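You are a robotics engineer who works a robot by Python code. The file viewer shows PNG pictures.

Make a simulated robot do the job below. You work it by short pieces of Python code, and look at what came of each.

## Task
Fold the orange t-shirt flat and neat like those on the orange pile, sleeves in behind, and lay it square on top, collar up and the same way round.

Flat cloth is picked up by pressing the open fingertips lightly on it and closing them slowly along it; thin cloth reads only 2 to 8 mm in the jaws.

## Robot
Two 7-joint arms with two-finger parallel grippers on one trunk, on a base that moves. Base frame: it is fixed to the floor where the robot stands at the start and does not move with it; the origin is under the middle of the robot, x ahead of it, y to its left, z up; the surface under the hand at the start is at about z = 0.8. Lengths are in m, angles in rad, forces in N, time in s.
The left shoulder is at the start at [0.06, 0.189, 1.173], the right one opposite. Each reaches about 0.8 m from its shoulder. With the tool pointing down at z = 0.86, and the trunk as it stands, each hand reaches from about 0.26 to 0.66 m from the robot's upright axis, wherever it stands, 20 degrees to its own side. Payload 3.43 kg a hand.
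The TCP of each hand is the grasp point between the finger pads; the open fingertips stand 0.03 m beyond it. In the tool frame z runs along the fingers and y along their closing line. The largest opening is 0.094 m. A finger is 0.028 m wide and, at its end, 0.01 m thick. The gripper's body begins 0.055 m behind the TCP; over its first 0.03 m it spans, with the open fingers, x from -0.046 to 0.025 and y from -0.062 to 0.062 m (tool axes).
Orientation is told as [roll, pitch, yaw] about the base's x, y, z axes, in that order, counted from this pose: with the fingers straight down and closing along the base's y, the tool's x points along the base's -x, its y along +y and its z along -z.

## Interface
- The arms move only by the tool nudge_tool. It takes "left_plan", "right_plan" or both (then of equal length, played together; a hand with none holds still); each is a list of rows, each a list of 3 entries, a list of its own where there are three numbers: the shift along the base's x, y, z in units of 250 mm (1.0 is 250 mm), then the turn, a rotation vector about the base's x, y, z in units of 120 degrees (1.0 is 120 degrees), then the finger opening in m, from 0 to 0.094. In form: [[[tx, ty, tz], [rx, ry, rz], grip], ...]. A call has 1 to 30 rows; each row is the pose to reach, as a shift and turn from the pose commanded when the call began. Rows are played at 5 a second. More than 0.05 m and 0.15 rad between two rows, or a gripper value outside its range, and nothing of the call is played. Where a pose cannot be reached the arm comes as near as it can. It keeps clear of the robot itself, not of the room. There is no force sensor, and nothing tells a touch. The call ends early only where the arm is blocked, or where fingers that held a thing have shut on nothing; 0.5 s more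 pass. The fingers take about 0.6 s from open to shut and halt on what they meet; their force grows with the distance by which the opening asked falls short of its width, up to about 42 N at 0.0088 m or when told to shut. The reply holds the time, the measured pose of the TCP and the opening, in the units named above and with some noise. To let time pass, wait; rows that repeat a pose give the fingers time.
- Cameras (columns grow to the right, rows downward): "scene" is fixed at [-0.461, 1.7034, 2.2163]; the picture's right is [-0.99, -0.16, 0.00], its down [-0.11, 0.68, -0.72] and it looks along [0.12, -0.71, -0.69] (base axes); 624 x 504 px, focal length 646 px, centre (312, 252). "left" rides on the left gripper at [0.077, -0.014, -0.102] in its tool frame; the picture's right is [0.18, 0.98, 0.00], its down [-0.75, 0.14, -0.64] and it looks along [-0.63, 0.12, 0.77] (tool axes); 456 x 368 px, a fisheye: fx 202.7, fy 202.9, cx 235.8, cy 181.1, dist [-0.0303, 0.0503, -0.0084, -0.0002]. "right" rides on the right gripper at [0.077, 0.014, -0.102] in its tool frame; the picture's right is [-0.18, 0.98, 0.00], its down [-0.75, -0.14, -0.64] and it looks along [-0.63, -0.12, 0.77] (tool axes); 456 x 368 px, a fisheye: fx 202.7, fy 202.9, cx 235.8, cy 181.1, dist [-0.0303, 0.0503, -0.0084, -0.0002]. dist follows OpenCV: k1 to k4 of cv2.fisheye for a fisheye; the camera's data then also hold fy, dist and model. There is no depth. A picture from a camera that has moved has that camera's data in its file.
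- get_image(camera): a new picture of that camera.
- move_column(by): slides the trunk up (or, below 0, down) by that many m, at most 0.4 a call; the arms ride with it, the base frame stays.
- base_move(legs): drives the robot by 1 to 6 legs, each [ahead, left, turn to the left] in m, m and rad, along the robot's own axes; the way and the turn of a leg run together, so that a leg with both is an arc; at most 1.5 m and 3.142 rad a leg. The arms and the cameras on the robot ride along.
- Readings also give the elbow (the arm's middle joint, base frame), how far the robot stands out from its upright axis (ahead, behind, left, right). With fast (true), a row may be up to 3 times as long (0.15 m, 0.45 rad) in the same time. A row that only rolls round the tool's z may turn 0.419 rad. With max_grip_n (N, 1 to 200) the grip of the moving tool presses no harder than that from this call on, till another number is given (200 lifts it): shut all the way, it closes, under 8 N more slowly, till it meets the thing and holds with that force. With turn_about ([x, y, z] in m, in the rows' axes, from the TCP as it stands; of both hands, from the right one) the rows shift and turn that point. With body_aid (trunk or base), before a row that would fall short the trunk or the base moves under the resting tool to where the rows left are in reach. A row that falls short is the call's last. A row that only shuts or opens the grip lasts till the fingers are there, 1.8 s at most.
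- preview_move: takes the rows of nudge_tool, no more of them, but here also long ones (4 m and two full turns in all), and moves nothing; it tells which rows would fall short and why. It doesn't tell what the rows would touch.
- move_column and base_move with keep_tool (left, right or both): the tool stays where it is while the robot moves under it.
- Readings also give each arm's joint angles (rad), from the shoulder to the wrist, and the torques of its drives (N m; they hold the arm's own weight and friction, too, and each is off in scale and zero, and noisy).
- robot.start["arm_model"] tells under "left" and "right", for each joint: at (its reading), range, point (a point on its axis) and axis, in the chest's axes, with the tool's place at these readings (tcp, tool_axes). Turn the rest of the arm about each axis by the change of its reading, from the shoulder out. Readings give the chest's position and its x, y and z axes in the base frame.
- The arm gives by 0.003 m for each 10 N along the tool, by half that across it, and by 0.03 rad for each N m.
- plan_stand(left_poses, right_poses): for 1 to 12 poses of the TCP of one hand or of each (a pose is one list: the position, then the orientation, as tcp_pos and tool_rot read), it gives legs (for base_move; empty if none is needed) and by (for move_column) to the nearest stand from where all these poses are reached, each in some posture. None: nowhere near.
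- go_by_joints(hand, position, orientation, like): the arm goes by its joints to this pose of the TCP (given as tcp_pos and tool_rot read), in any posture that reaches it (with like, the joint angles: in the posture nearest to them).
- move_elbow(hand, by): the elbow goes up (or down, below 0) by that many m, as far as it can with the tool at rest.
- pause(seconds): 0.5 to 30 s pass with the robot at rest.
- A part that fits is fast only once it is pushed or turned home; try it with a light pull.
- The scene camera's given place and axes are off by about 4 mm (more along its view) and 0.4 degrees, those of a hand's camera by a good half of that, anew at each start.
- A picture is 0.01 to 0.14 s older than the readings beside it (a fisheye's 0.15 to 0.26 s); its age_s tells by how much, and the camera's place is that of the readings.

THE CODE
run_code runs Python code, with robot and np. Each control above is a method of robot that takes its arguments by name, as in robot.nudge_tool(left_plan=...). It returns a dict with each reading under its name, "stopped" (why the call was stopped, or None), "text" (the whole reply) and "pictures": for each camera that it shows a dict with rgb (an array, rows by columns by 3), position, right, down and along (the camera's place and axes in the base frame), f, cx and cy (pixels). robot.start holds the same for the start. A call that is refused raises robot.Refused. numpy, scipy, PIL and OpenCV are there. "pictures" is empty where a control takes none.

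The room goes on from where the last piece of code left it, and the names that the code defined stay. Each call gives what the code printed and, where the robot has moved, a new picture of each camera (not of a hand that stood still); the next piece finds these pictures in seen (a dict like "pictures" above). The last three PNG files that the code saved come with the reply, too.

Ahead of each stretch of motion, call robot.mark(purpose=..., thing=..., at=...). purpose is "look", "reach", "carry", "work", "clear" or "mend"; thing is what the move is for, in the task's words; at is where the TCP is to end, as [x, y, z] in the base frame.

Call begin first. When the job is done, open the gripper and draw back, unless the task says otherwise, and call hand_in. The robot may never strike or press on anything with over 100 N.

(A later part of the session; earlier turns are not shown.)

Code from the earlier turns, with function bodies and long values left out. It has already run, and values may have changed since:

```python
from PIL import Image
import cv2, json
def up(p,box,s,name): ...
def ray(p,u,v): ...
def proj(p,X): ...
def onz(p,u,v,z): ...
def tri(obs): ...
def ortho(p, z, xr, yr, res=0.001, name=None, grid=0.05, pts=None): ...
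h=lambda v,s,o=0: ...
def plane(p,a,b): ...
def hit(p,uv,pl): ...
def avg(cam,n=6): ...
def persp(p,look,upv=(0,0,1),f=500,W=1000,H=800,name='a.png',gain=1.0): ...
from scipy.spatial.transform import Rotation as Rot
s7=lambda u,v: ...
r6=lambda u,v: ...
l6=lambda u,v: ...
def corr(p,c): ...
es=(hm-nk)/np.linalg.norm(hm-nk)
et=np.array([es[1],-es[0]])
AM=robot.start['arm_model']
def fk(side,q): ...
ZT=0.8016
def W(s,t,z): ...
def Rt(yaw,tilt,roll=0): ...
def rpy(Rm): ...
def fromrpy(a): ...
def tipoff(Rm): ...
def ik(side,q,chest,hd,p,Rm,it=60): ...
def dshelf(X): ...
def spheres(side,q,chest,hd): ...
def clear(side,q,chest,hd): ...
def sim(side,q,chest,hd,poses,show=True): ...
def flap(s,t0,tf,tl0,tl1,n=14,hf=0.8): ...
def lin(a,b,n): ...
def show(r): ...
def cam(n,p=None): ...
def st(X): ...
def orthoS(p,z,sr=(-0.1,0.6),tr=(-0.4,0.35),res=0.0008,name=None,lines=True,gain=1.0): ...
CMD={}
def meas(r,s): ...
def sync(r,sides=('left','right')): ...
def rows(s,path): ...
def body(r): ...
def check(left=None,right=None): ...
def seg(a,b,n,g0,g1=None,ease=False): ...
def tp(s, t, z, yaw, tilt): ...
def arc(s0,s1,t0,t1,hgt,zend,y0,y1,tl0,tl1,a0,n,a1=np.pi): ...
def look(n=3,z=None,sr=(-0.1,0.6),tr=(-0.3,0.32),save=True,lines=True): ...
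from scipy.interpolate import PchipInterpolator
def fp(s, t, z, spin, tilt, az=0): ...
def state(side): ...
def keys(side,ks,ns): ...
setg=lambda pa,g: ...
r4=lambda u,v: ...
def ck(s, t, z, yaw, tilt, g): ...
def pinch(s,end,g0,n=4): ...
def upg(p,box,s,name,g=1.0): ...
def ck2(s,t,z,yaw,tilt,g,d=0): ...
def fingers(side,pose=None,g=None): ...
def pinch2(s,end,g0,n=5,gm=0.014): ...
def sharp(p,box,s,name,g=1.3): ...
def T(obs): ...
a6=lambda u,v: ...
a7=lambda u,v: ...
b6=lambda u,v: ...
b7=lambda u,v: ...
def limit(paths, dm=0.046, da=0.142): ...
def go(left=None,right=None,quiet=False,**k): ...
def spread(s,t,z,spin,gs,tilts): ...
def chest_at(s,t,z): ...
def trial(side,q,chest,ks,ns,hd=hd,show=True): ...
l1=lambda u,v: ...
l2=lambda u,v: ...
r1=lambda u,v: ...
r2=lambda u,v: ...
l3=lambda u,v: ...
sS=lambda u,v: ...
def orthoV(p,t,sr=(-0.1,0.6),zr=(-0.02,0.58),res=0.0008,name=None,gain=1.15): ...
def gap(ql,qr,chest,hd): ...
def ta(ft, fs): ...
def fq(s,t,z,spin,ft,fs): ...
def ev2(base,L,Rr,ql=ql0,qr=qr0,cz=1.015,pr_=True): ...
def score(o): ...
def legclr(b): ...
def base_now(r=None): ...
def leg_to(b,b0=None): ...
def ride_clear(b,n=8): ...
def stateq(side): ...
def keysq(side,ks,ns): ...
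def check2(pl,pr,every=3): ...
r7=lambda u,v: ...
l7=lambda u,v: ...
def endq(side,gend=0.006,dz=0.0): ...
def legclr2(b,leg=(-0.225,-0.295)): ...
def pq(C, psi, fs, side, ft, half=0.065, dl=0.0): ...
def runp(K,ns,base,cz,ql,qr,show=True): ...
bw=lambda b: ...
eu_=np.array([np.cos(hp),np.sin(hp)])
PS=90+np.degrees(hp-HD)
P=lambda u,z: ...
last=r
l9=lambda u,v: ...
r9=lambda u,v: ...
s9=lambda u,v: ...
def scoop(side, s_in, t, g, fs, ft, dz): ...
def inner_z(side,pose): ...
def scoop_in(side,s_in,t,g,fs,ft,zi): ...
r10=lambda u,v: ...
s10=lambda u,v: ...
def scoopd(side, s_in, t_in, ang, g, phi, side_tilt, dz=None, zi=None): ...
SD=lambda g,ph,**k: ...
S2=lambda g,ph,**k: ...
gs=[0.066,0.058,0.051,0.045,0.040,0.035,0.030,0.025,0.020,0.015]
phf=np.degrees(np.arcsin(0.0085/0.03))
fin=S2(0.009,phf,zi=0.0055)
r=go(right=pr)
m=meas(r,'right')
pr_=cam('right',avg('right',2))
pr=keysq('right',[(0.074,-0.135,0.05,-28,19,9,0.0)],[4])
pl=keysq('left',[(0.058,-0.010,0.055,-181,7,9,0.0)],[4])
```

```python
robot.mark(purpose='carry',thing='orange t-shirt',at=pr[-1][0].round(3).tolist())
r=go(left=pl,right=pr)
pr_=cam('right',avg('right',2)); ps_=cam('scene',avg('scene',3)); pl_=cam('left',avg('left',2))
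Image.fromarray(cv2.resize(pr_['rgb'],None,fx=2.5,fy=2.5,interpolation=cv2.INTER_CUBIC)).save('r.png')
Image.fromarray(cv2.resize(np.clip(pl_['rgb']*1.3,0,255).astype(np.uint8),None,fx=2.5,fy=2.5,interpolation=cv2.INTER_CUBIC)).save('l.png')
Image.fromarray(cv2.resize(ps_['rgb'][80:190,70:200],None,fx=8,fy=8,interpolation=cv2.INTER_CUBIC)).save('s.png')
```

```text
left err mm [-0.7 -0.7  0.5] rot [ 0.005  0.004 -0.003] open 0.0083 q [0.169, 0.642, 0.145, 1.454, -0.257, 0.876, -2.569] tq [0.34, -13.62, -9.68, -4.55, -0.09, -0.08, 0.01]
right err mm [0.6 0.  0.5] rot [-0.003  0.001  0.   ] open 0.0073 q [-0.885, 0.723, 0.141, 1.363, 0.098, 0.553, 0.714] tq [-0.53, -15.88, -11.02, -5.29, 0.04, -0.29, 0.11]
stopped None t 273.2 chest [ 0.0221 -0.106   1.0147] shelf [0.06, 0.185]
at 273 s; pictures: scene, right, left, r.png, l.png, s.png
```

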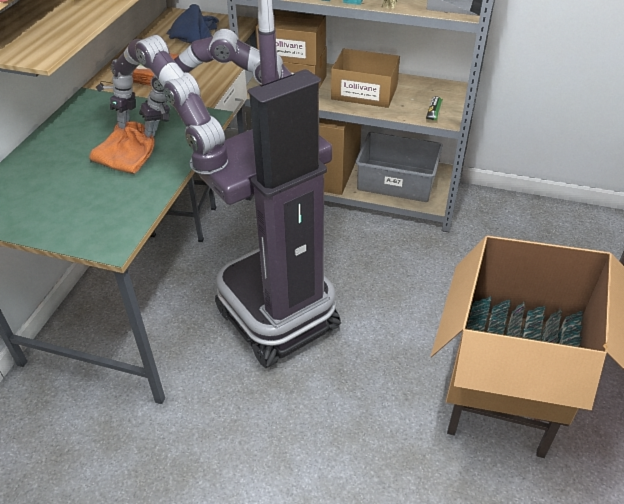

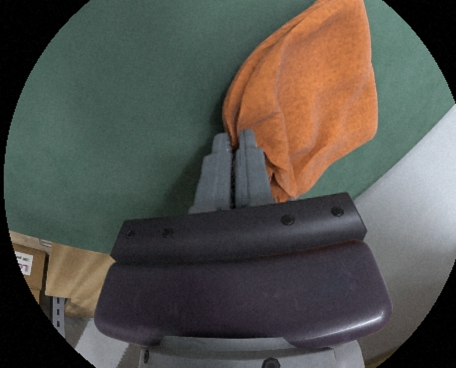

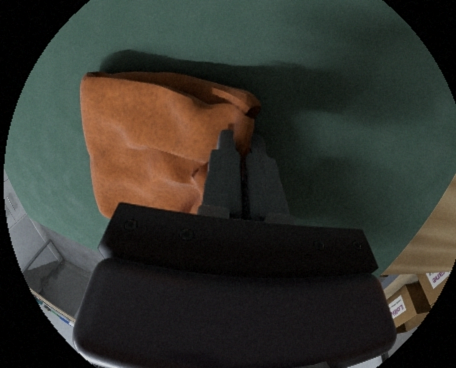

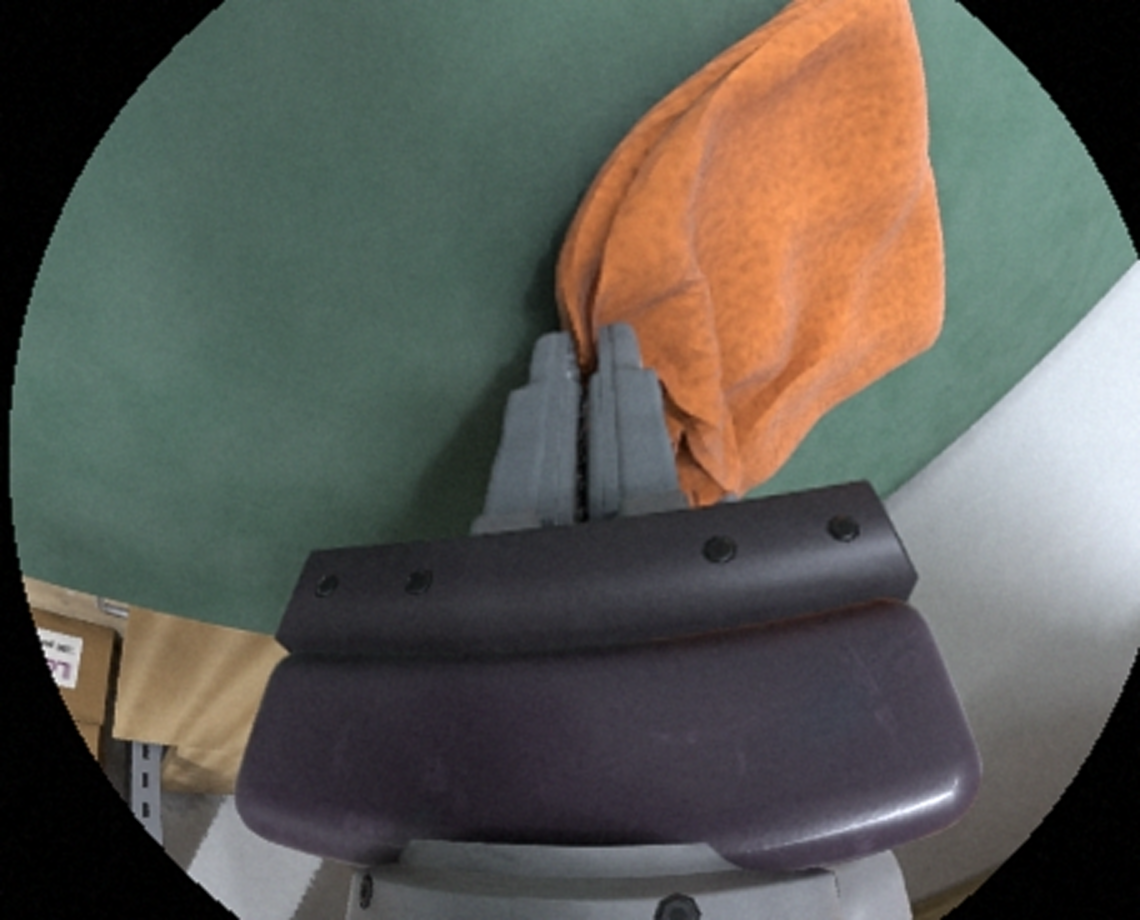

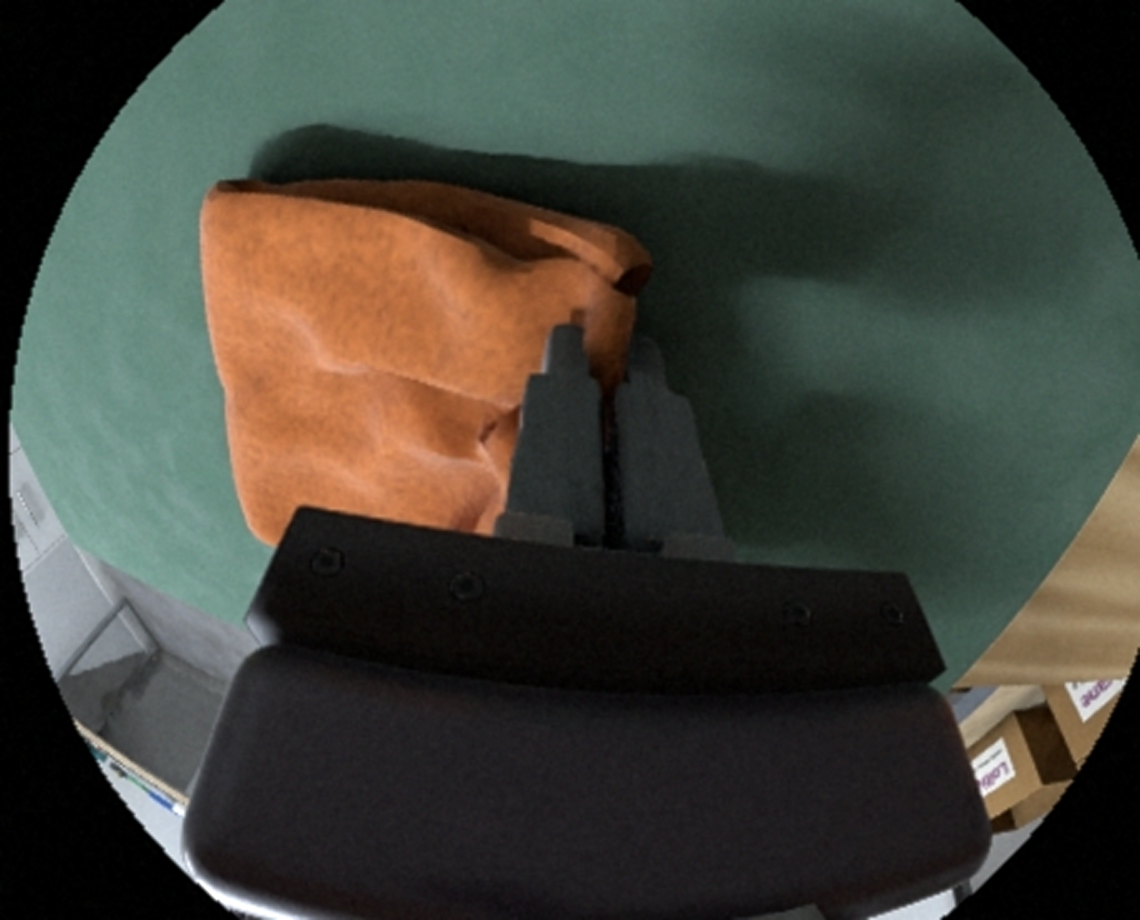

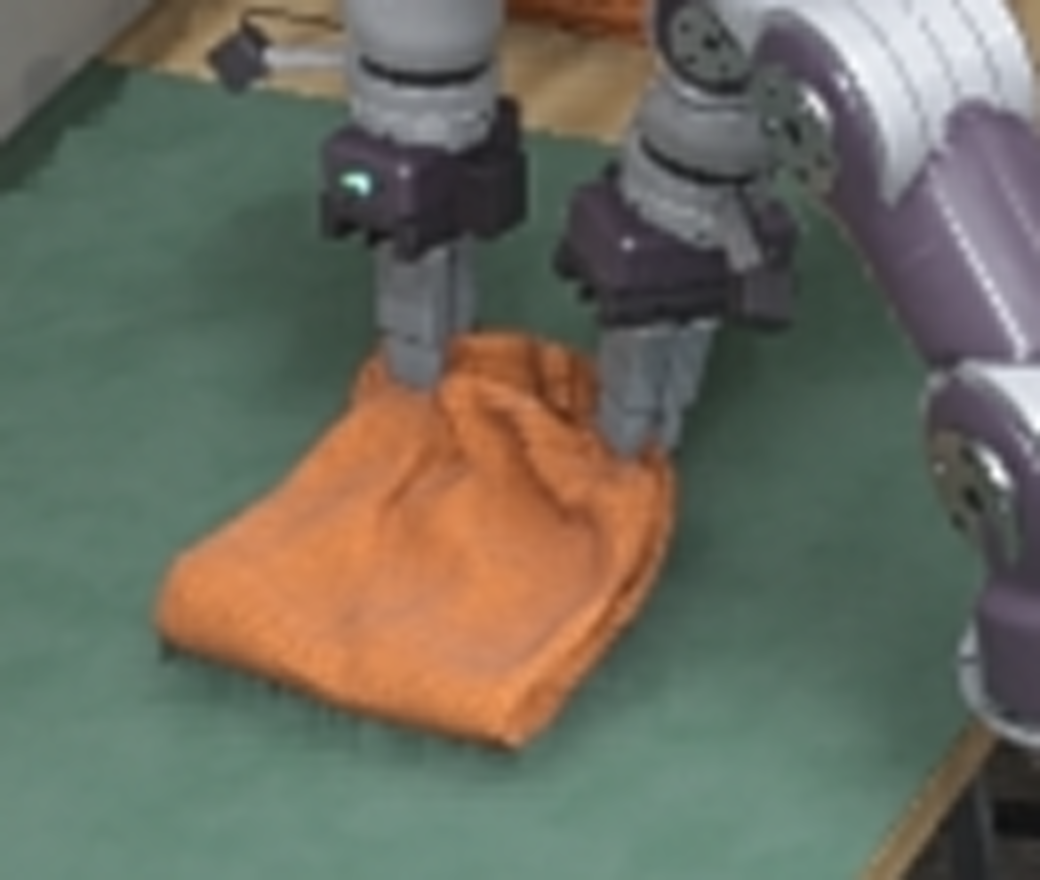

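```python
def hq(X,psi,spin,ft,fs):
    Rz=Rot.from_euler('z',np.radians(psi)).as_matrix(); Q=Rz@fq(0,0,0,spin,ft,fs)[1]
    return (np.array(X)-0.03*Q[:,2],Q)
def two(v):
    # v: C(3),psi,fs,ftL,ftR,spinR,half,da (right tip ahead along packet +s),db (right tip lower)
    C=np.array(v[:3]); psi,fs,ftL,ftR,spR,half,da,db=v[3:11]
    Rz=Rot.from_euler('z',np.radians(psi)).as_matrix(); o=Rz@(np.r_[et,0]*half-np.r_[es,0]*da/2)+np.array([0,0,db/2])
    return hq(C+o,psi,-181,ftL,fs),hq(C-o,psi,spR,ftR,fs)
def run2(K,ns,base,cz,ql,qr,show=True):
    K=np.array(K,float); Tt=np.r_[0,np.cumsum(ns)]; V=PchipInterpolator(Tt,K)(np.arange(0,Tt[-1]+1))
    c=np.r_[base[:2],cz]; hh=base[2]; PP=[two(v) for v in V]
    a=sim('left',ql,c,hh,[p[0] for p in PP],False); b=sim('right',qr,c,hh,[p[1] for p in PP],False)
    g=[gap(x[0],y[0],c,hh) for x,y in zip(a,b)]
    if show:
        for i in Tt: print('  ',V[i][:5].round(2).tolist(),a[i][0].round(2),b[i][0].round(2),'e %.3f %.3f sh %.3f %.3f g %.3f'%(a[i][1],b[i][1],a[i][2],b[i][2],g[i]))
    m=(max(x[1] for x in a),max(x[1] for x in b),min(x[2] for x in a),min(x[2] for x in b),min(g))
    if show: print('   max err %.3f %.3f min shelf %.3f %.3f gap %.3f'%m)
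    return a[-1][0],b[-1][0],PP
c0,h0=body(last); print(c0,h0,PS,eu_)
K0=(*W(0.066,-0.0725,ZT+0.0525),0,9,7,19,-28,0.0625,0.016,0.005)
KA=[K0,(*W(0.095,-0.10,ZT+.125),5,3,9,25,-16,0.063,0.008,0.016),(*W(0.06,-0.18,ZT+.235),25,-20,9,28,-6,0.063,0.0,0.02),(*W(-0.10,-0.17,ZT+.28),58,-62,8,28,-2,0.063,0.0,0.02)]
ql=np.array(last['left_joint angles']); qr=np.array(last['right_joint angles'])
ql1,qr1,PA=run2(KA,[5,8,10],(c0[0],c0[1],h0),c0[2],ql,qr)
print([np.abs(PA[0][i][0]-CMD[s][0]).max() for i,s in enumerate(('left','right'))])
B2=np.array([0.02,-0.62,np.radians(-12)])
def ridepose(C,b0,b1):
    Rz=Rot.from_euler('z',b1[2]-b0[2]).as_matrix(); return np.r_[b1[:2],0]+Rz@(np.array(C)-np.r_[b0[:2],0])
C1=ridepose(KA[-1][:3],(c0[0],c0[1],h0),B2); ps1=58+np.degrees(B2[2]-h0); print(C1,ps1)
KB=[(*C1,ps1,-62,8,28,-2,0.063,0,0.02),(*P(-0.12,1.085),PS,-80,6,26,-2,0.063,0,0.02),(*P(-0.01,1.07),PS,-84,6,24,-2,0.063,0,0.02),(*P(-0.11,0.965),PS,-75,6,26,-2,0.063,-0.014,0.014),(*P(-0.19,0.872),PS,-62,6,28,-2,0.063,-0.02,0.0)]
_=run2(KB,[5,5,6,6],B2,c0[2],ql1,qr1)
```

```text
[ 0.0221 -0.106   1.0147] -0.7869538119798991 92.12810708695751 [ 0.99026807 -0.1391731 ]
   [0.55, -0.23, 0.85, 0.0, 9.0] [ 0.17  0.65  0.15  1.45 -0.26  0.87 -2.57] [-0.88  0.72  0.14  1.37  0.11  0.55  0.71] e 0.000 0.000 sh 0.060 0.187 g 0.033
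   [0.53, -0.2, 0.93, 5.0, 3.0] [ 0.27  0.38  0.13  1.64 -0.15  0.88 -2.65] [-0.99  0.52  0.14  1.51 -0.14  0.54  0.69] e 0.000 0.000 sh 0.021 0.196 g 0.038
   [0.45, -0.22, 1.04, 25.0, -20.0] [ 0.34 -0.09  0.08  1.97  0.21  0.85 -2.53] [-1.04  0.11  0.12  1.84 -0.53  0.63  0.37] e 0.000 0.000 sh 0.039 0.223 g 0.063
   [0.43, -0.38, 1.08, 58.0, -62.0] [-0.34 -0.29  0.26  2.21 -1.68  0.48  0.31] [-0.54 -0.29  0.56  1.93 -2.84  0.17  1.53] e 0.000 0.038 sh 0.151 0.222 g 0.040
   max err 0.000 0.038 min shelf 0.014 0.187 gap 0.033
[np.float64(1.1102230246251565e-16), np.float64(1.1102230246251565e-16)]
[ 0.50902398 -0.62805827  1.0816    ] 91.08913209817993
   [0.51, -0.63, 1.08, 91.09, -62.0] [-0.34 -0.29  0.26  2.21 -1.68  0.48  0.31] [-0.54 -0.29  0.56  1.93 -2.84  0.17  1.53] e 0.000 0.038 sh 0.079 0.093 g 0.040
   [0.66, -0.77, 1.08, 92.13, -80.0] [-0.45  0.28  0.41  1.52 -2.1   0.73  0.75] [ 0.01 -0.17  1.6   0.45 -1.36 -0.54 -0.22] e 0.000 0.000 sh 0.040 0.147 g 0.067
   [0.77, -0.78, 1.07, 92.13, -84.0] [-0.34  0.68  0.28  1.1  -2.14  0.63  0.7 ] [-0.02  0.53  1.1   0.16 -1.35 -0.48 -0.22] e 0.000 0.000 sh 0.052 0.158 g 0.063
   [0.67, -0.77, 0.96, 92.13, -75.0] [-0.44  0.43  0.55  1.48 -2.24  0.8   0.99] [ 0.    0.13  1.64  0.29 -1.22 -0.56 -0.39] e 0.000 0.000 sh 0.135 0.222 g 0.068
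   [0.59, -0.76, 0.87, 92.13, -62.0] [-0.53  0.38  0.67  1.65 -2.18  0.79  1.09] [ 0.03 -0.03  1.64  0.74 -1.2  -0.63 -0.47] e 0.000 0.000 sh 0.181 0.280 g 0.071
   max err 0.000 0.094 min shelf 0.033 0.058 gap 0.004
at 273 s; pictures: none, as the robot has not moved
```

```python
for fR in (12,18,22):
    print('ftR',fR)
    KA=[K0,(*W(0.095,-0.10,ZT+.125),5,3,9,21,-16,0.063,0.008,0.016),(*W(0.06,-0.18,ZT+.235),25,-20,9,21,-6,0.063,0.0,0.02),(*W(-0.10,-0.17,ZT+.28),58,-62,8,fR,-2,0.063,0.0,0.02)]
    ql1,qr1,PA=run2(KA,[5,8,10],(c0[0],c0[1],h0),c0[2],ql,qr)
    KB=[(*C1,ps1,-62,8,fR,-2,0.063,0,0.02),(*P(-0.12,1.085),PS,-80,4,fR,-2,0.063,0,0.02),(*P(-0.01,1.07),PS,-84,4,fR,-2,0.063,0,0.02),(*P(-0.11,0.965),PS,-75,4,fR,-2,0.063,-0.014,0.014),(*P(-0.19,0.872),PS,-62,4,fR,-2,0.063,-0.02,0.0)]
    _=run2(KB,[5,5,6,6],B2,c0[2],ql1,qr1)
```

```text
ftR 12
   [0.55, -0.23, 0.85, 0.0, 9.0] [ 0.17  0.65  0.15  1.45 -0.26  0.87 -2.57] [-0.88  0.72  0.14  1.37  0.11  0.55  0.71] e 0.000 0.000 sh 0.060 0.187 g 0.033
   [0.53, -0.2, 0.93, 5.0, 3.0] [ 0.27  0.38  0.13  1.64 -0.15  0.88 -2.65] [-0.98  0.57  0.11  1.44 -0.08  0.65  0.62] e 0.000 0.000 sh 0.021 0.179 g 0.037
   [0.45, -0.22, 1.04, 25.0, -20.0] [ 0.34 -0.09  0.08  1.97  0.21  0.85 -2.53] [-1.05  0.19  0.08  1.73 -0.46  0.81  0.31] e 0.000 0.000 sh 0.039 0.211 g 0.048
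   [0.43, -0.38, 1.08, 58.0, -62.0] [-0.34 -0.29  0.26  2.21 -1.68  0.48  0.31] [-0.62 -0.26  0.55  1.91 -1.97  0.32  0.72] e 0.000 0.000 sh 0.151 0.221 g 0.038
   max err 0.000 0.000 min shelf 0.014 0.179 gap 0.033
   [0.51, -0.63, 1.08, 91.09, -62.0] [-0.34 -0.29  0.26  2.21 -1.68  0.48  0.31] [-0.62 -0.26  0.55  1.91 -1.97  0.32  0.72] e 0.000 0.000 sh 0.079 0.094 g 0.038
   [0.66, -0.77, 1.08, 92.13, -80.0] [-0.43  0.25  0.43  1.53 -2.16  0.7   0.8 ] [-0.21 -0.29  1.64  0.51 -2.84  0.08  1.33] e 0.000 0.033 sh 0.039 0.104 g 0.024
   [0.77, -0.78, 1.07, 92.13, -84.0] [-0.33  0.66  0.31  1.11 -2.21  0.59  0.76] [-0.12  0.45  1.27  0.05 -1.07 -0.19 -0.47] e 0.000 0.000 sh 0.052 0.141 g 0.046
   [0.67, -0.77, 0.96, 92.13, -75.0] [-0.43  0.4   0.58  1.48 -2.31  0.78  1.03] [-0.13  0.01  1.63  0.48 -0.5  -0.32 -1.04] e 0.000 0.000 sh 0.136 0.206 g 0.046
   [0.59, -0.76, 0.87, 92.13, -62.0] [-0.51  0.36  0.7   1.65 -2.25  0.77  1.14] [-0.14 -0.15  1.64  0.9  -0.44 -0.36 -1.09] e 0.000 0.000 sh 0.181 0.262 g 0.046
   max err 0.000 0.034 min shelf 0.033 0.080 gap 0.022
ftR 18
   [0.55, -0.23, 0.85, 0.0, 9.0] [ 0.17  0.65  0.15  1.45 -0.26  0.87 -2.57] [-0.88  0.72  0.14  1.37  0.11  0.55  0.71] e 0.000 0.000 sh 0.060 0.187 g 0.033
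   [0.53, -0.2, 0.93, 5.0, 3.0] [ 0.27  0.38  0.13  1.64 -0.15  0.88 -2.65] [-0.98  0.57  0.11  1.44 -0.08  0.65  0.62] e 0.000 0.000 sh 0.021 0.179 g 0.037
   [0.45, -0.22, 1.04, 25.0, -20.0] [ 0.34 -0.09  0.08  1.97  0.21  0.85 -2.53] [-1.05  0.19  0.08  1.73 -0.46  0.81  0.31] e 0.000 0.000 sh 0.039 0.211 g 0.048
   [0.43, -0.38, 1.08, 58.0, -62.0] [-0.34 -0.29  0.26  2.21 -1.68  0.48  0.31] [-0.54 -0.29  0.57  1.93 -2.54  0.21  1.24] e 0.000 0.000 sh 0.151 0.226 g 0.049
   max err 0.000 0.000 min shelf 0.014 0.179 gap 0.033
   [0.51, -0.63, 1.08, 91.09, -62.0] [-0.34 -0.29  0.26  2.21 -1.68  0.48  0.31] [-0.54 -0.29  0.57  1.93 -2.54  0.21  1.24] e 0.000 0.000 sh 0.079 0.095 g 0.049
   [0.66, -0.77, 1.08, 92.13, -80.0] [-0.43  0.25  0.43  1.53 -2.16  0.7   0.8 ] [-0.07 -0.25  1.64  0.5  -1.17 -0.34 -0.39] e 0.000 0.000 sh 0.039 0.135 g 0.057
   [0.77, -0.78, 1.07, 92.13, -84.0] [-0.33  0.66  0.31  1.11 -2.21  0.59  0.76] [-0.07  0.46  1.16  0.19 -1.17 -0.34 -0.39] e 0.000 0.000 sh 0.052 0.150 g 0.057
   [0.67, -0.77, 0.96, 92.13, -75.0] [-0.43  0.4   0.58  1.48 -2.31  0.78  1.03] [-0.07  0.04  1.63  0.43 -0.88 -0.41 -0.7 ] e 0.000 0.000 sh 0.136 0.213 g 0.057
   [0.59, -0.76, 0.87, 92.13, -62.0] [-0.51  0.36  0.7   1.65 -2.25  0.77  1.14] [-0.07 -0.12  1.64  0.86 -0.81 -0.44 -0.77] e 0.000 0.000 sh 0.181 0.268 g 0.057
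   max err 0.000 0.054 min shelf 0.033 0.071 gap 0.018
ftR 22
   [0.55, -0.23, 0.85, 0.0, 9.0] [ 0.17  0.65  0.15  1.45 -0.26  0.87 -2.57] [-0.88  0.72  0.14  1.37  0.11  0.55  0.71] e 0.000 0.000 sh 0.060 0.187 g 0.033
   [0.53, -0.2, 0.93, 5.0, 3.0] [ 0.27  0.38  0.13  1.64 -0.15  0.88 -2.65] [-0.98  0.57  0.11  1.44 -0.08  0.65  0.62] e 0.000 0.000 sh 0.021 0.179 g 0.037
   [0.45, -0.22, 1.04, 25.0, -20.0] [ 0.34 -0.09  0.08  1.97  0.21  0.85 -2.53] [-1.05  0.19  0.08  1.73 -0.46  0.81  0.31] e 0.000 0.000 sh 0.039 0.211 g 0.048
   [0.43, -0.38, 1.08, 58.0, -62.0] [-0.34 -0.29  0.26  2.21 -1.68  0.48  0.31] [-0.51 -0.29  0.57  1.94 -2.84  0.19  1.52] e 0.000 0.010 sh 0.151 0.226 g 0.049
   max err 0.000 0.010 min shelf 0.014 0.179 gap 0.033
   [0.51, -0.63, 1.08, 91.09, -62.0] [-0.34 -0.29  0.26  2.21 -1.68  0.48  0.31] [-0.51 -0.29  0.57  1.94 -2.84  0.19  1.52] e 0.000 0.010 sh 0.079 0.095 g 0.049
   [0.66, -0.77, 1.08, 92.13, -80.0] [-0.43  0.25  0.43  1.53 -2.16  0.7   0.8 ] [-0.03 -0.22  1.63  0.46 -1.3  -0.44 -0.27] e 0.000 0.000 sh 0.039 0.141 g 0.064
   [0.77, -0.78, 1.07, 92.13, -84.0] [-0.33  0.66  0.31  1.11 -2.21  0.59  0.76] [-0.04  0.5   1.13  0.17 -1.3  -0.43 -0.27] e 0.000 0.000 sh 0.052 0.155 g 0.064
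   [0.67, -0.77, 0.96, 92.13, -75.0] [-0.43  0.4   0.58  1.48 -2.31  0.78  1.03] [-0.03  0.08  1.63  0.37 -1.07 -0.48 -0.53] e 0.000 0.000 sh 0.136 0.218 g 0.064
   [0.59, -0.76, 0.87, 92.13, -62.0] [-0.51  0.36  0.7   1.65 -2.25  0.77  1.14] [-0.03 -0.09  1.64  0.82 -0.99 -0.51 -0.63] e 0.000 0.000 sh 0.181 0.273 g 0.064
   max err 0.000 0.072 min shelf 0.033 0.066 gap 0.013
at 273 s; pictures: none, as the robot has not moved
```

```python
def path2(K,ns):
    K=np.array(K,float); Tt=np.r_[0,np.cumsum(ns)]; V=PchipInterpolator(Tt,K)(np.arange(1,Tt[-1]+1)); return [two(v) for v in V]
def back(pose,b_from,b_to):
    Rz=Rot.from_euler('z',b_to[2]-b_from[2]).as_matrix(); return (ridepose(pose[0],b_from,b_to),Rz@pose[1])
def prev(PP):
    t=robot.preview_move(left_plan=rows('left',[(*p[0],0.0) for p in PP]),right_plan=rows('right',[(*p[1],0.0) for p in PP]))
    return t
B0=np.array([c0[0],c0[1],h0])
def plan(fR,fL=6,K3=(-0.10,-0.17),ps3=58):
    KA=[K0,(*W(0.095,-0.10,ZT+.125),5,3,9,21,-16,0.063,0.008,0.016),(*W(0.06,-0.18,ZT+.235),25,-20,9,21,-6,0.063,0.0,0.02),(*W(*K3,ZT+.28),ps3,-62,8,fR,-2,0.063,0.0,0.02)]
    C1=ridepose(KA[-1][:3],B0,B2); ps1=ps3+np.degrees(B2[2]-h0)
    KB=[(*C1,ps1,-62,8,fR,-2,0.063,0,0.02),(*P(-0.12,1.085),PS,-80,fL,fR,-2,0.063,0,0.02),(*P(-0.01,1.07),PS,-84,fL,fR,-2,0.063,0,0.02),(*P(-0.11,0.965),PS,-75,fL,fR,-2,0.063,-0.014,0.014),(*P(-0.19,0.872),PS,-62,fL,fR,-2,0.063,-0.02,0.0)]
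    return KA,KB
for fR in (12,18,24,30):
    KA,KB=plan(fR)
    PP=path2(KA,[3,5,8])+[(back(a,B2,B0),back(b,B2,B0)) for a,b in path2(KB,[5,3,3,3])]
    t=prev(PP); print(fR,len(PP),t['text']); 
print([k for k in t if k!='pictures'])
print(AM['right'])
```

```text
12 30 left hand would fall short: row 20, 21, 22, 23, 24, 25, 26 (row 20: the arm would meet the other arm; short by 0.01 m and 0.017 rad; the last pose is in reach with the trunk moved by 0.05 m; with body_aid the robot looks for a place from which the rows are in reach)
right hand would fall short: row 18, 19, 20, 21, 22, 23, 24, 25, 26, 27, 28, 29, 30 (row 18: joint 2, 5 at its end (1 is at the shoulder); short by 0.015 m and 0.017 rad; another posture of the arm reaches the last pose; with body_aid the robot looks for a place from which the rows are in reach)
18 30 left hand would fall short: row 19, 20, 21, 22, 23, 24, 25, 26, 27, 28, 29 (row 19: the arm would meet the other arm; short by 0.026 m and 0.035 rad; the last pose is in reach with the trunk moved by 0.05 m; with body_aid the robot looks for a place from which the rows are in reach)
right hand would fall short: row 17, 18, 19, 20, 21, 22, 23, 24, 25, 26, 27, 28, 29, 30 (row 17: joint 2, 5 at its end (1 is at the shoulder); short by 0.026 m and 0.052 rad; another posture of the arm reaches the last pose; with body_aid the robot looks for a place from which the rows are in reach)
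24 30 left hand would fall short: row 18, 19, 20, 21, 22, 23, 24, 25, 26, 27, 28, 29, 30 (row 18: the arm would meet the other arm; short by 0.017 m and 0.035 rad; the last pose is in reach with the trunk moved by 0.05 m; with body_aid the robot looks for a place from which the rows are in reach)
right hand would fall short: row 16, 17, 18, 19, 20, 21, 22, 23, 24, 25, 26, 27, 28, 29, 30 (row 16: joint 2, 5 at its end (1 is at the shoulder); short by 0.016 m and 0.07 rad; another posture of the arm reaches the last pose; with body_aid the robot looks for a place from which the rows are in reach)
30 30 left hand would fall short: row 18, 19, 20, 21, 22, 23, 24, 25, 26, 27, 28, 29, 30 (row 18: the arm would meet the other arm; short by 0.034 m and 0.052 rad; the last pose is in reach with the trunk moved by 0.05 m; with body_aid the robot looks for a place from which the rows are in reach)
right hand would fall short: row 15, 16, 17, 18, 19, 20, 21, 22, 23, 24, 25, 26, 27, 28, 29, 30 (row 15: joint 2 at its end (1 is at the shoulder); short by 0.008 m and 0.035 rad; another posture of the arm reaches the last pose; with body_aid the robot looks for a place from which the rows are in reach)
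['stopped', 'text', 'left hand would fall short', 'right hand would fall short']
{'at': [-0.11781, -0.15516, 0.53041, 2.14588, -0.00105, 0.62553, 0.11798], 'range': [[-2.25147, 2.25147], [-0.31416, 2.70526], [-0.45379, 1.65806], [0.03491, 2.56563], [-2.86234, 2.86234], [-2.00713, 0.95993], [-3.00197, 3.00197]], 'point': [[0.0591, -0.1888, -0.0995], [0.059, -0.1888, 0.0005], [0.0345, -0.1917, 0.1573], [0.1242, -0.181, 0.2924], [0.2023, -0.1718, 0.2422], [0.3086, -0.1592, 0.0926], [0.3083, -0.1593, 0.0226]], 'axis': [[0.0008, 0.0, -1.0], [-0.1175, 0.9931, -0.0001], [-0.1175, 0.9931, -0.0001], [-0.1175, 0.9931, -0.0001], [0.578, 0.0683, -0.8132], [-0.1183, 0.993, -0.0007], [-0.0042, -0.0012, -1.0]], 'slides': [False, False, False, False, False, False, False], 'tcp': [0.3077, -0.1595, -0.1124], 'tool_axes': [[-1.0, -0.0006, 0.0042], [-0.0006, 1.0, -0.0012], [-0.0042, -0.0012, -1.0]]}
at 273 s; pictures: scene
```

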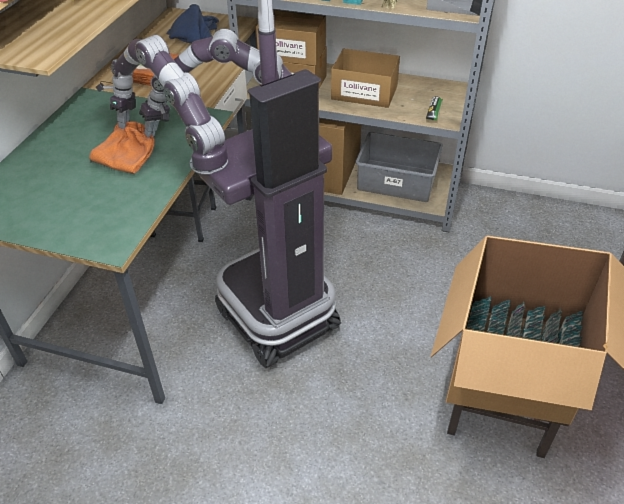

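```python
from scipy.optimize import brentq
def alpha(side,pose,b):
    p,Q=pose[:2]; w=p-0.205*Q[:,2]; Rz=Rot.from_euler('z',b[2]).as_matrix()
    sh=np.r_[b[:2],0]+Rz@np.array(AM[side]['point'][0]); d=(w-sh)[:2]; rr=np.linalg.norm(d); d/=rr
    return np.degrees(np.arcsin(Q[:2,2]@[-d[1],d[0]])),rr
fw=np.r_[np.cos(h0),np.sin(h0),0]; lf=np.r_[-np.sin(h0),np.cos(h0),0]
RB=lambda a,l,z:tuple(np.r_[c0[:2],0]+fw*a+lf*l+[0,0,z])
print('start in robot frame',(np.array(K0[:3])-c0)@fw,(np.array(K0[:3])-c0)@lf)
def show_al(K,b):
    for k in K:
        a=two(k); print('   ',np.round(k[:7],2).tolist(),'L',np.round(alpha('left',a[0],b),2),'R',np.round(alpha('right',a[1],b),2))
KA,KB=plan(18); show_al(KA,B0); show_al(KB,B2)
for a_,l_,ps,fs in [(0.50,0.10,45,-30),(0.50,0.05,55,-40),(0.50,0.0,55,-50),(0.53,0.0,55,-65),(0.55,0,55,-75),(0.55,-0.05,55,-75),(0.55,0.05,60,-75),(0.55,0.0,60,-75)]:
    f=lambda fr: alpha('right',two((*RB(a_,l_,1.09),ps,fs,8,fr,-2,0.063,0,0.02))[1],B0)[0]
    print(a_,l_,ps,fs,'ftR for alpha 0:',round(brentq(f,-30,60),1))
```

```text
start in robot frame 0.464797221523219 0.28570496491456726
    [0.55, -0.23, 0.85, 0.0, 9.0, 7.0, 19.0] L [11.09  0.47] R [3.16 0.48]
    [0.53, -0.2, 0.93, 5.0, 3.0, 9.0, 21.0] L [6.43 0.41] R [-2.96  0.46]
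    [0.45, -0.22, 1.04, 25.0, -20.0, 9.0, 21.0] L [-8.86  0.28] R [-18.7    0.37]
    [0.43, -0.38, 1.08, 58.0, -62.0, 8.0, 18.0] L [27.49  0.23] R [-6.72  0.27]
    [0.51, -0.63, 1.08, 91.09, -62.0, 8.0, 18.0] L [27.49  0.23] R [-6.72  0.27]
    [0.66, -0.77, 1.08, 92.13, -80.0, 6.0, 18.0] L [35.33  0.41] R [18.09  0.39]
    [0.77, -0.78, 1.07, 92.13, -84.0, 6.0, 18.0] L [29.61  0.5 ] R [18.07  0.5 ]
    [0.67, -0.77, 0.96, 92.13, -75.0, 6.0, 18.0] L [34.19  0.41] R [18.09  0.41]
    [0.59, -0.76, 0.87, 92.13, -62.0, 6.0, 18.0] L [35.54  0.36] R [18.09  0.35]
0.5 0.1 45 -30 ftR for alpha 0: 21.2
0.5 0.05 55 -40 ftR for alpha 0: 14.4
0.5 0.0 55 -50 ftR for alpha 0: 12.4
0.53 0.0 55 -65 ftR for alpha 0: 13.6
0.55 0 55 -75 ftR for alpha 0: 13.9
0.55 -0.05 55 -75 ftR for alpha 0: 8.5
0.55 0.05 60 -75 ftR for alpha 0: 14.1
0.55 0.0 60 -75 ftR for alpha 0: 9.0
at 273 s; pictures: none, as the robot has not moved
```

```python
def fixal(v,b,al=0.0):
    v=np.array(v,float)
    def f(fr): u=v.copy(); u[6]=fr; return alpha('right',two(u)[1],b)[0]-al
    v[6]=brentq(f,-30,60); return v
def pathA(ns,al=0.0,fe=-76):
    KA=[K0,(*W(0.095,-0.10,ZT+.125),5,4,9,21,-16,0.063,0.008,0.016),(*RB(0.44,0.23,1.035),27,-8,9,23,-7,0.063,0,0.02),
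        fixal((*RB(0.475,0.13,1.09),46,-30,8,22,-3,0.063,0,0.02),B0,al),fixal((*RB(0.52,0.075,1.10),54,-56,8,22,-2,0.063,0,0.02),B0,al),fixal((*RB(0.55,0.06,1.10),55,fe,7,22,-2,0.063,0,0.02),B0,al)]
    return KA
KA=pathA(None); show_al(KA,B0)
ql1,qr1,PA=run2(KA,[5,6,6,5,5],B0,c0[2],ql,qr)
print([round(alpha('right',p[1],B0)[0],1) for p in PA])
def planB(KA,fR=22,fL=6,B2=B2):
    C1=ridepose(KA[-1][:3],B0,B2); ps1=KA[-1][3]+np.degrees(B2[2]-h0)
    return [(*C1,ps1,*KA[-1][4:]),(*P(-0.12,1.09),PS,-80,fL,fR,-2,0.063,0,0.02),(*P(-0.01,1.07),PS,-84,fL,fR,-2,0.063,0,0.02),(*P(-0.11,0.965),PS,-75,fL,fR,-2,0.063,-0.014,0.014),(*P(-0.19,0.872),PS,-62,fL,fR,-2,0.063,-0.02,0.0)]
KB=planB(KA); _=run2(KB,[5,5,6,6],B2,c0[2],ql1,qr1)
for al in (-3,0,3):
    KA=pathA(None,al); KB=planB(KA)
    PP=path2(KA,[2,3,3,4,4])+[(back(a,B2,B0),back(b,B2,B0)) for a,b in path2(KB,[5,3,3,3])]
    print(al,prev(PP)['text'])
```

```text
[0.55, -0.23, 0.85, 0.0, 9.0, 7.0, 19.0] L [11.09  0.47] R [3.16 0.48]
    [0.53, -0.2, 0.93, 5.0, 4.0, 9.0, 21.0] L [7.4  0.41] R [-1.9   0.46]
    [0.5, -0.26, 1.03, 27.0, -8.0, 9.0, 23.0] L [1.74 0.37] R [-1.09  0.41]
    [0.45, -0.35, 1.09, 46.0, -30.0, 8.0, 23.74] L [4.44 0.31] R [-0.    0.34]
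    [0.44, -0.42, 1.1, 54.0, -56.0, 8.0, 20.81] L [20.76  0.28] R [0.  0.3]
    [0.45, -0.45, 1.1, 55.0, -76.0, 7.0, 20.21] L [25.96  0.28] R [0.  0.3]
   [0.55, -0.23, 0.85, 0.0, 9.0] [ 0.17  0.65  0.15  1.45 -0.26  0.87 -2.57] [-0.88  0.72  0.14  1.37  0.11  0.55  0.71] e 0.000 0.000 sh 0.060 0.187 g 0.033
   [0.53, -0.2, 0.93, 5.0, 4.0] [ 0.26  0.39  0.13  1.63 -0.17  0.89 -2.63] [-0.97  0.57  0.11  1.45 -0.05  0.64  0.6 ] e 0.000 0.000 sh 0.022 0.179 g 0.037
   [0.5, -0.26, 1.03, 27.0, -8.0] [ 0.22  0.23 -0.08  1.8  -0.04  0.94 -2.27] [-0.81  0.34  0.04  1.55 -0.03  0.8  -0.16] e 0.023 0.000 sh 0.021 0.158 g 0.046
   [0.45, -0.35, 1.09, 46.0, -30.0] [-0.04  0.11 -0.21  1.92 -0.11  0.79 -1.62] [-0.56  0.09  0.06  1.77  0.    0.57 -0.91] e 0.000 0.000 sh 0.060 0.175 g 0.059
   [0.44, -0.42, 1.1, 54.0, -56.0] [-0.29  0.01 -0.09  2.13 -1.19  0.39 -0.26] [-0.41 -0.03  0.17  1.98 -0.03 -0.   -1.27] e 0.000 0.000 sh 0.114 0.198 g 0.054
   [0.45, -0.45, 1.1, 55.0, -76.0] [-0.34 -0.04  0.24  2.11 -2.32  0.64  0.93] [-0.36  0.    0.32  2.05 -0.   -0.57 -1.45] e 0.000 0.000 sh 0.128 0.209 g 0.055
   max err 0.023 0.000 min shelf 0.005 0.157 gap 0.033
[np.float64(3.2), np.float64(1.9), np.float64(0.8), np.float64(-0.2), np.float64(-1.1), np.float64(-1.9), np.float64(-2.4), np.float64(-2.4), np.float64(-2.1), np.float64(-1.6), np.float64(-1.2), np.float64(-1.1), np.float64(-1.2), np.float64(-1.3), np.float64(-1.2), np.float64(-0.9), np.float64(-0.4), np.float64(-0.0), np.float64(0.1), np.float64(0.0), np.float64(-0.0), np.float64(0.0), np.float64(0.0), np.float64(-0.0), np.float64(0.1), np.float64(0.2), np.float64(0.2), np.float64(-0.0)]
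   [0.57, -0.68, 1.1, 88.09, -76.0] [-0.34 -0.04  0.24  2.11 -2.32  0.64  0.93] [-0.36  0.    0.32  2.05 -0.   -0.57 -1.45] e 0.000 0.000 sh 0.039 0.077 g 0.055
   [0.66, -0.77, 1.09, 92.13, -80.0] [-0.45  0.39  0.17  1.67 -2.12  0.74  0.78] [-0.03  0.36  0.25  1.71 -0.7  -0.69 -0.97] e 0.000 0.000 sh 0.035 0.138 g 0.060
   [0.77, -0.78, 1.07, 92.13, -84.0] [-0.34  0.77  0.08  1.24 -2.17  0.64  0.74] [-0.04  0.78  0.12  1.24 -0.78 -0.61 -0.86] e 0.000 0.000 sh 0.049 0.155 g 0.060
   [0.67, -0.77, 0.96, 92.13, -75.0] [-0.44  0.55  0.3   1.65 -2.27  0.83  1.03] [-0.03  0.58  0.34  1.61 -0.61 -0.79 -1.09] e 0.000 0.000 sh 0.130 0.217 g 0.060
   [0.59, -0.76, 0.87, 92.13, -62.0] [-0.53  0.52  0.41  1.82 -2.22  0.82  1.15] [-0.03  0.52  0.45  1.81 -0.61 -0.8  -1.11] e 0.000 0.000 sh 0.172 0.237 g 0.060
   max err 0.000 0.000 min shelf 0.025 0.077 gap 0.055
-3 left hand would fall short: row 4, 5, 6, 7, 19, 20, 21, 22, 23, 24, 25, 26, 27, 28, 29, 30 (row 4: joint 6 at its end (1 is at the shoulder); short by 0.043 m and 0.175 rad; the last pose is in reach with the trunk moved by 0.05 m; with body_aid the robot looks for a place from which the rows are in reach)
right hand would fall short: row 13, 15, 16, 17, 18, 19, 20, 21, 22, 23, 24, 25, 26, 27, 28, 29, 30 (row 13: joint 2 at its end (1 is at the shoulder); short by 0.004 m and 0.035 rad; another posture of the arm reaches the last pose; with body_aid the robot looks for a place from which the rows are in reach)
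0 left hand would fall short: row 4, 5, 6, 7 (row 4: joint 6 at its end (1 is at the shoulder); short by 0.043 m and 0.175 rad; the last pose is in reach with the trunk moved by 0.05 m; with body_aid the robot looks for a place from which the rows are in reach)
3 left hand would fall short: row 4, 5, 6, 7, 19, 20, 21, 22, 23 (row 4: joint 6 at its end (1 is at the shoulder); short by 0.043 m and 0.175 rad; the last pose is in reach with the trunk moved by 0.05 m; with body_aid the robot looks for a place from which the rows are in reach)
right hand would fall short: row 13, 14, 15, 16, 17, 18, 19, 20, 21, 22, 23, 24, 25, 26, 27, 28, 29, 30 (row 13: joint 2, 7 at its end (1 is at the shoulder); short by 0.003 m and 0.035 rad; another posture of the arm reaches the last pose; with body_aid the robot looks for a place from which the rows are in reach)
at 273 s; pictures: scene
```

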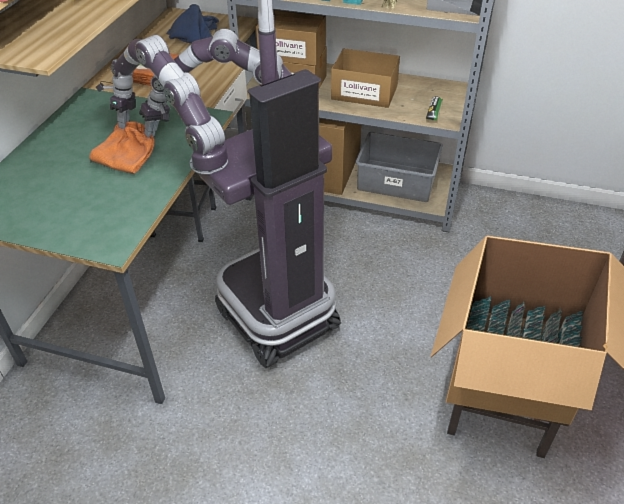

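```python
def rowsA(KA,ns,i0):
    K=np.array(KA,float); Tt=np.r_[0,np.cumsum(ns)]; V=PchipInterpolator(Tt,K)(np.arange(1,Tt[-1]+1))
    return [fixal(v,B0) if i+1>=Tt[i0] else v for i,v in enumerate(V)]
def evalV(V,b,ql,qr,every=3,cz=None):
    c=np.r_[b[:2],c0[2] if cz is None else cz]; PP=[two(v) for v in V]
    a=sim('left',ql,c,b[2],[p[0] for p in PP],False); bb=sim('right',qr,c,b[2],[p[1] for p in PP],False)
    g=[gap(x[0],y[0],c,b[2]) for x,y in zip(a,bb)]
    if every:
      for i in list(range(0,len(V),every))+[len(V)-1]: print('  ',i,a[i][0].round(2),bb[i][0].round(2),'e %.3f %.3f sh %.3f %.3f g %.3f'%(a[i][1],bb[i][1],a[i][2],bb[i][2],g[i]))
    print('   err %.3f %.3f shelf %.3f %.3f gap %.3f q6L %.2f'%(max(x[1] for x in a),max(x[1] for x in bb),min(x[2] for x in a),min(x[2] for x in bb),min(g),max(x[0][5] for x in a)))
    return a[-1][0],bb[-1][0]
KA=[K0,(*W(0.085,-0.125,ZT+.125),2,3,12,23,-16,0.063,0.008,0.016),(*W(0.06,-0.205,ZT+.22),17,-11,14,27,-7,0.063,0,0.02),
    fixal((*RB(0.45,0.135,1.085),45,-29,11,22,-3,0.063,0,0.02),B0),fixal((*RB(0.51,0.085,1.10),54,-55,8,22,-2,0.063,0,0.02),B0),fixal((*RB(0.55,0.07,1.10),55,-76,7,22,-2,0.063,0,0.02),B0)]
show_al(KA,B0)
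V=rowsA(KA,[5,6,7,6,5],3); ql1,qr1=evalV(V,B0,ql,qr,2)
print(prev([two(v) for v in V])['text'])
p_=limit({'left':[(*two(v)[0],0.0) for v in V],'right':[(*two(v)[1],0.0) for v in V]}); print(len(p_['left']))
```

```text
[0.55, -0.23, 0.85, 0.0, 9.0, 7.0, 19.0] L [11.09  0.47] R [3.16 0.48]
    [0.5, -0.21, 0.93, 2.0, 3.0, 12.0, 23.0] L [7.74 0.38] R [-5.17  0.43]
    [0.42, -0.22, 1.02, 17.0, -11.0, 14.0, 27.0] L [1.38 0.27] R [-13.39   0.33]
    [0.44, -0.33, 1.08, 45.0, -29.0, 11.0, 25.56] L [7.7  0.28] R [-0.    0.32]
    [0.44, -0.41, 1.1, 54.0, -55.0, 8.0, 21.91] L [19.36  0.27] R [0.  0.3]
    [0.46, -0.45, 1.1, 55.0, -76.0, 7.0, 21.2] L [24.09  0.28] R [-0.   0.3]
   0 [ 0.18  0.56  0.16  1.53 -0.26  0.83 -2.57] [-0.91  0.67  0.15  1.41  0.06  0.54  0.72] e 0.000 0.000 sh 0.059 0.189 g 0.035
   2 [ 0.2   0.41  0.17  1.66 -0.24  0.79 -2.58] [-0.96  0.57  0.16  1.5  -0.06  0.53  0.75] e 0.000 0.000 sh 0.055 0.198 g 0.039
   4 [ 0.21  0.28  0.17  1.76 -0.19  0.78 -2.6 ] [-1.    0.46  0.16  1.59 -0.17  0.55  0.77] e 0.000 0.000 sh 0.049 0.212 g 0.042
   6 [ 0.19  0.13  0.15  1.87 -0.13  0.79 -2.57] [-1.03  0.32  0.16  1.71 -0.28  0.57  0.75] e 0.000 0.000 sh 0.065 0.232 g 0.045
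   8 [ 0.17 -0.02  0.12  1.96 -0.08  0.82 -2.48] [-1.05  0.16  0.15  1.84 -0.36  0.6   0.65] e 0.000 0.000 sh 0.059 0.253 g 0.049
   10 [ 0.17 -0.12  0.1   2.   -0.03  0.85 -2.38] [-1.05  0.07  0.13  1.89 -0.4   0.63  0.49] e 0.000 0.000 sh 0.059 0.252 g 0.051
   12 [ 0.15 -0.13  0.07  1.98 -0.02  0.87 -2.23] [-0.97  0.04  0.1   1.9  -0.35  0.64  0.19] e 0.000 0.000 sh 0.058 0.235 g 0.053
   14 [ 0.07 -0.11  0.05  1.92 -0.07  0.87 -1.95] [-0.81  0.03  0.06  1.89 -0.21  0.6  -0.27] e 0.000 0.000 sh 0.063 0.214 g 0.055
   16 [-0.02 -0.09  0.04  1.88 -0.15  0.83 -1.67] [-0.66  0.04  0.05  1.87 -0.05  0.56 -0.71] e 0.000 0.000 sh 0.074 0.198 g 0.056
   18 [-0.09 -0.1   0.06  1.88 -0.24  0.74 -1.45] [-0.57  0.03  0.05  1.88  0.    0.48 -0.94] e 0.000 0.000 sh 0.086 0.192 g 0.057
   20 [-0.17 -0.13  0.09  1.93 -0.42  0.58 -1.16] [-0.51  0.01  0.07  1.92  0.    0.33 -1.11] e 0.000 0.000 sh 0.101 0.192 g 0.057
   22 [-0.24 -0.17  0.18  1.96 -0.78  0.44 -0.72] [-0.46 -0.01  0.11  1.98 -0.    0.12 -1.23] e 0.000 0.000 sh 0.111 0.196 g 0.056
   24 [-0.28 -0.27  0.41  1.9  -1.31  0.38 -0.16] [-0.42 -0.02  0.17  2.03 -0.01 -0.11 -1.31] e 0.000 0.000 sh 0.117 0.201 g 0.057
   26 [-0.3  -0.29  0.53  1.89 -1.88  0.42  0.45] [-0.4  -0.01  0.22  2.06 -0.   -0.34 -1.39] e 0.000 0.000 sh 0.120 0.203 g 0.056
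   28 [-0.31 -0.29  0.64  1.87 -2.28  0.57  0.85] [-0.38  0.03  0.28  2.06 -0.   -0.58 -1.45] e 0.000 0.000 sh 0.122 0.204 g 0.057
   28 [-0.31 -0.29  0.64  1.87 -2.28  0.57  0.85] [-0.38  0.03  0.28  2.06 -0.   -0.58 -1.45] e 0.000 0.000 sh 0.122 0.204 g 0.057
   err 0.000 0.000 shelf 0.049 0.189 gap 0.035 q6L 0.87
every row is in reach
29
at 273 s; pictures: scene
```

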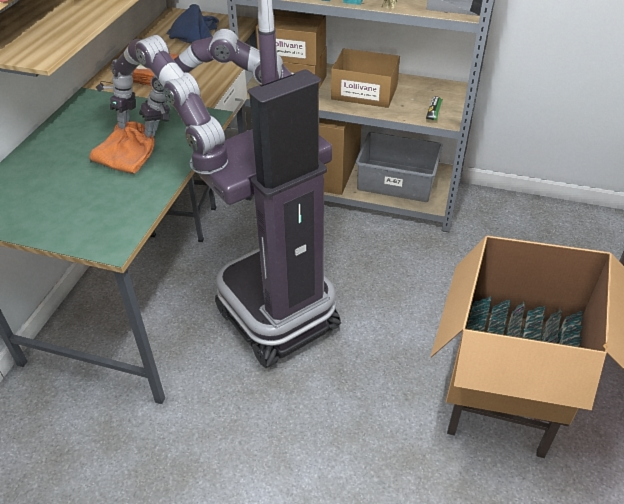

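```python
pl=[(*two(v)[0],0.0) for v in V]; pr=[(*two(v)[1],0.0) for v in V]
robot.mark(purpose='carry',thing='orange t-shirt',at=((pl[-1][0]+pr[-1][0])/2).round(3).tolist())
r=go(left=pl,right=pr); VA=V[-1].copy()
pr_=cam('right',avg('right',2)); ps_=cam('scene',avg('scene',3)); pl_=cam('left',avg('left',2))
Image.fromarray(cv2.resize(pr_['rgb'],None,fx=2.5,fy=2.5,interpolation=cv2.INTER_CUBIC)).save('r.png')
Image.fromarray(cv2.resize(np.clip(pl_['rgb']*1.2,0,255).astype(np.uint8),None,fx=2.5,fy=2.5,interpolation=cv2.INTER_CUBIC)).save('l.png')
Image.fromarray(cv2.resize(ps_['rgb'][10:170,90:280],None,fx=6,fy=6,interpolation=cv2.INTER_CUBIC)).save('s.png')
```

```text
left err mm [-1.1 -1.2  1.1] rot [0.002 0.002 0.001] open 0.0075 q [-0.311, -0.18, 0.452, 1.993, -2.311, 0.59, 0.897] tq [0.19, -7.13, -8.22, -5.7, -0.34, 1.05, 0.01]
right err mm [-0.5 -0.5  0.1] rot [-0.002 -0.004  0.005] open 0.007 q [-0.379, 0.054, 0.241, 2.087, -0.012, -0.588, -1.44] tq [-0.41, -9.27, -8.89, -5.55, 0.13, -1.13, 0.01]
stopped None t 279.7 chest [ 0.0206 -0.1063  1.0149] shelf [0.123, 0.205]
at 280 s; pictures: scene, right, left, r.png, l.png, s.png
```

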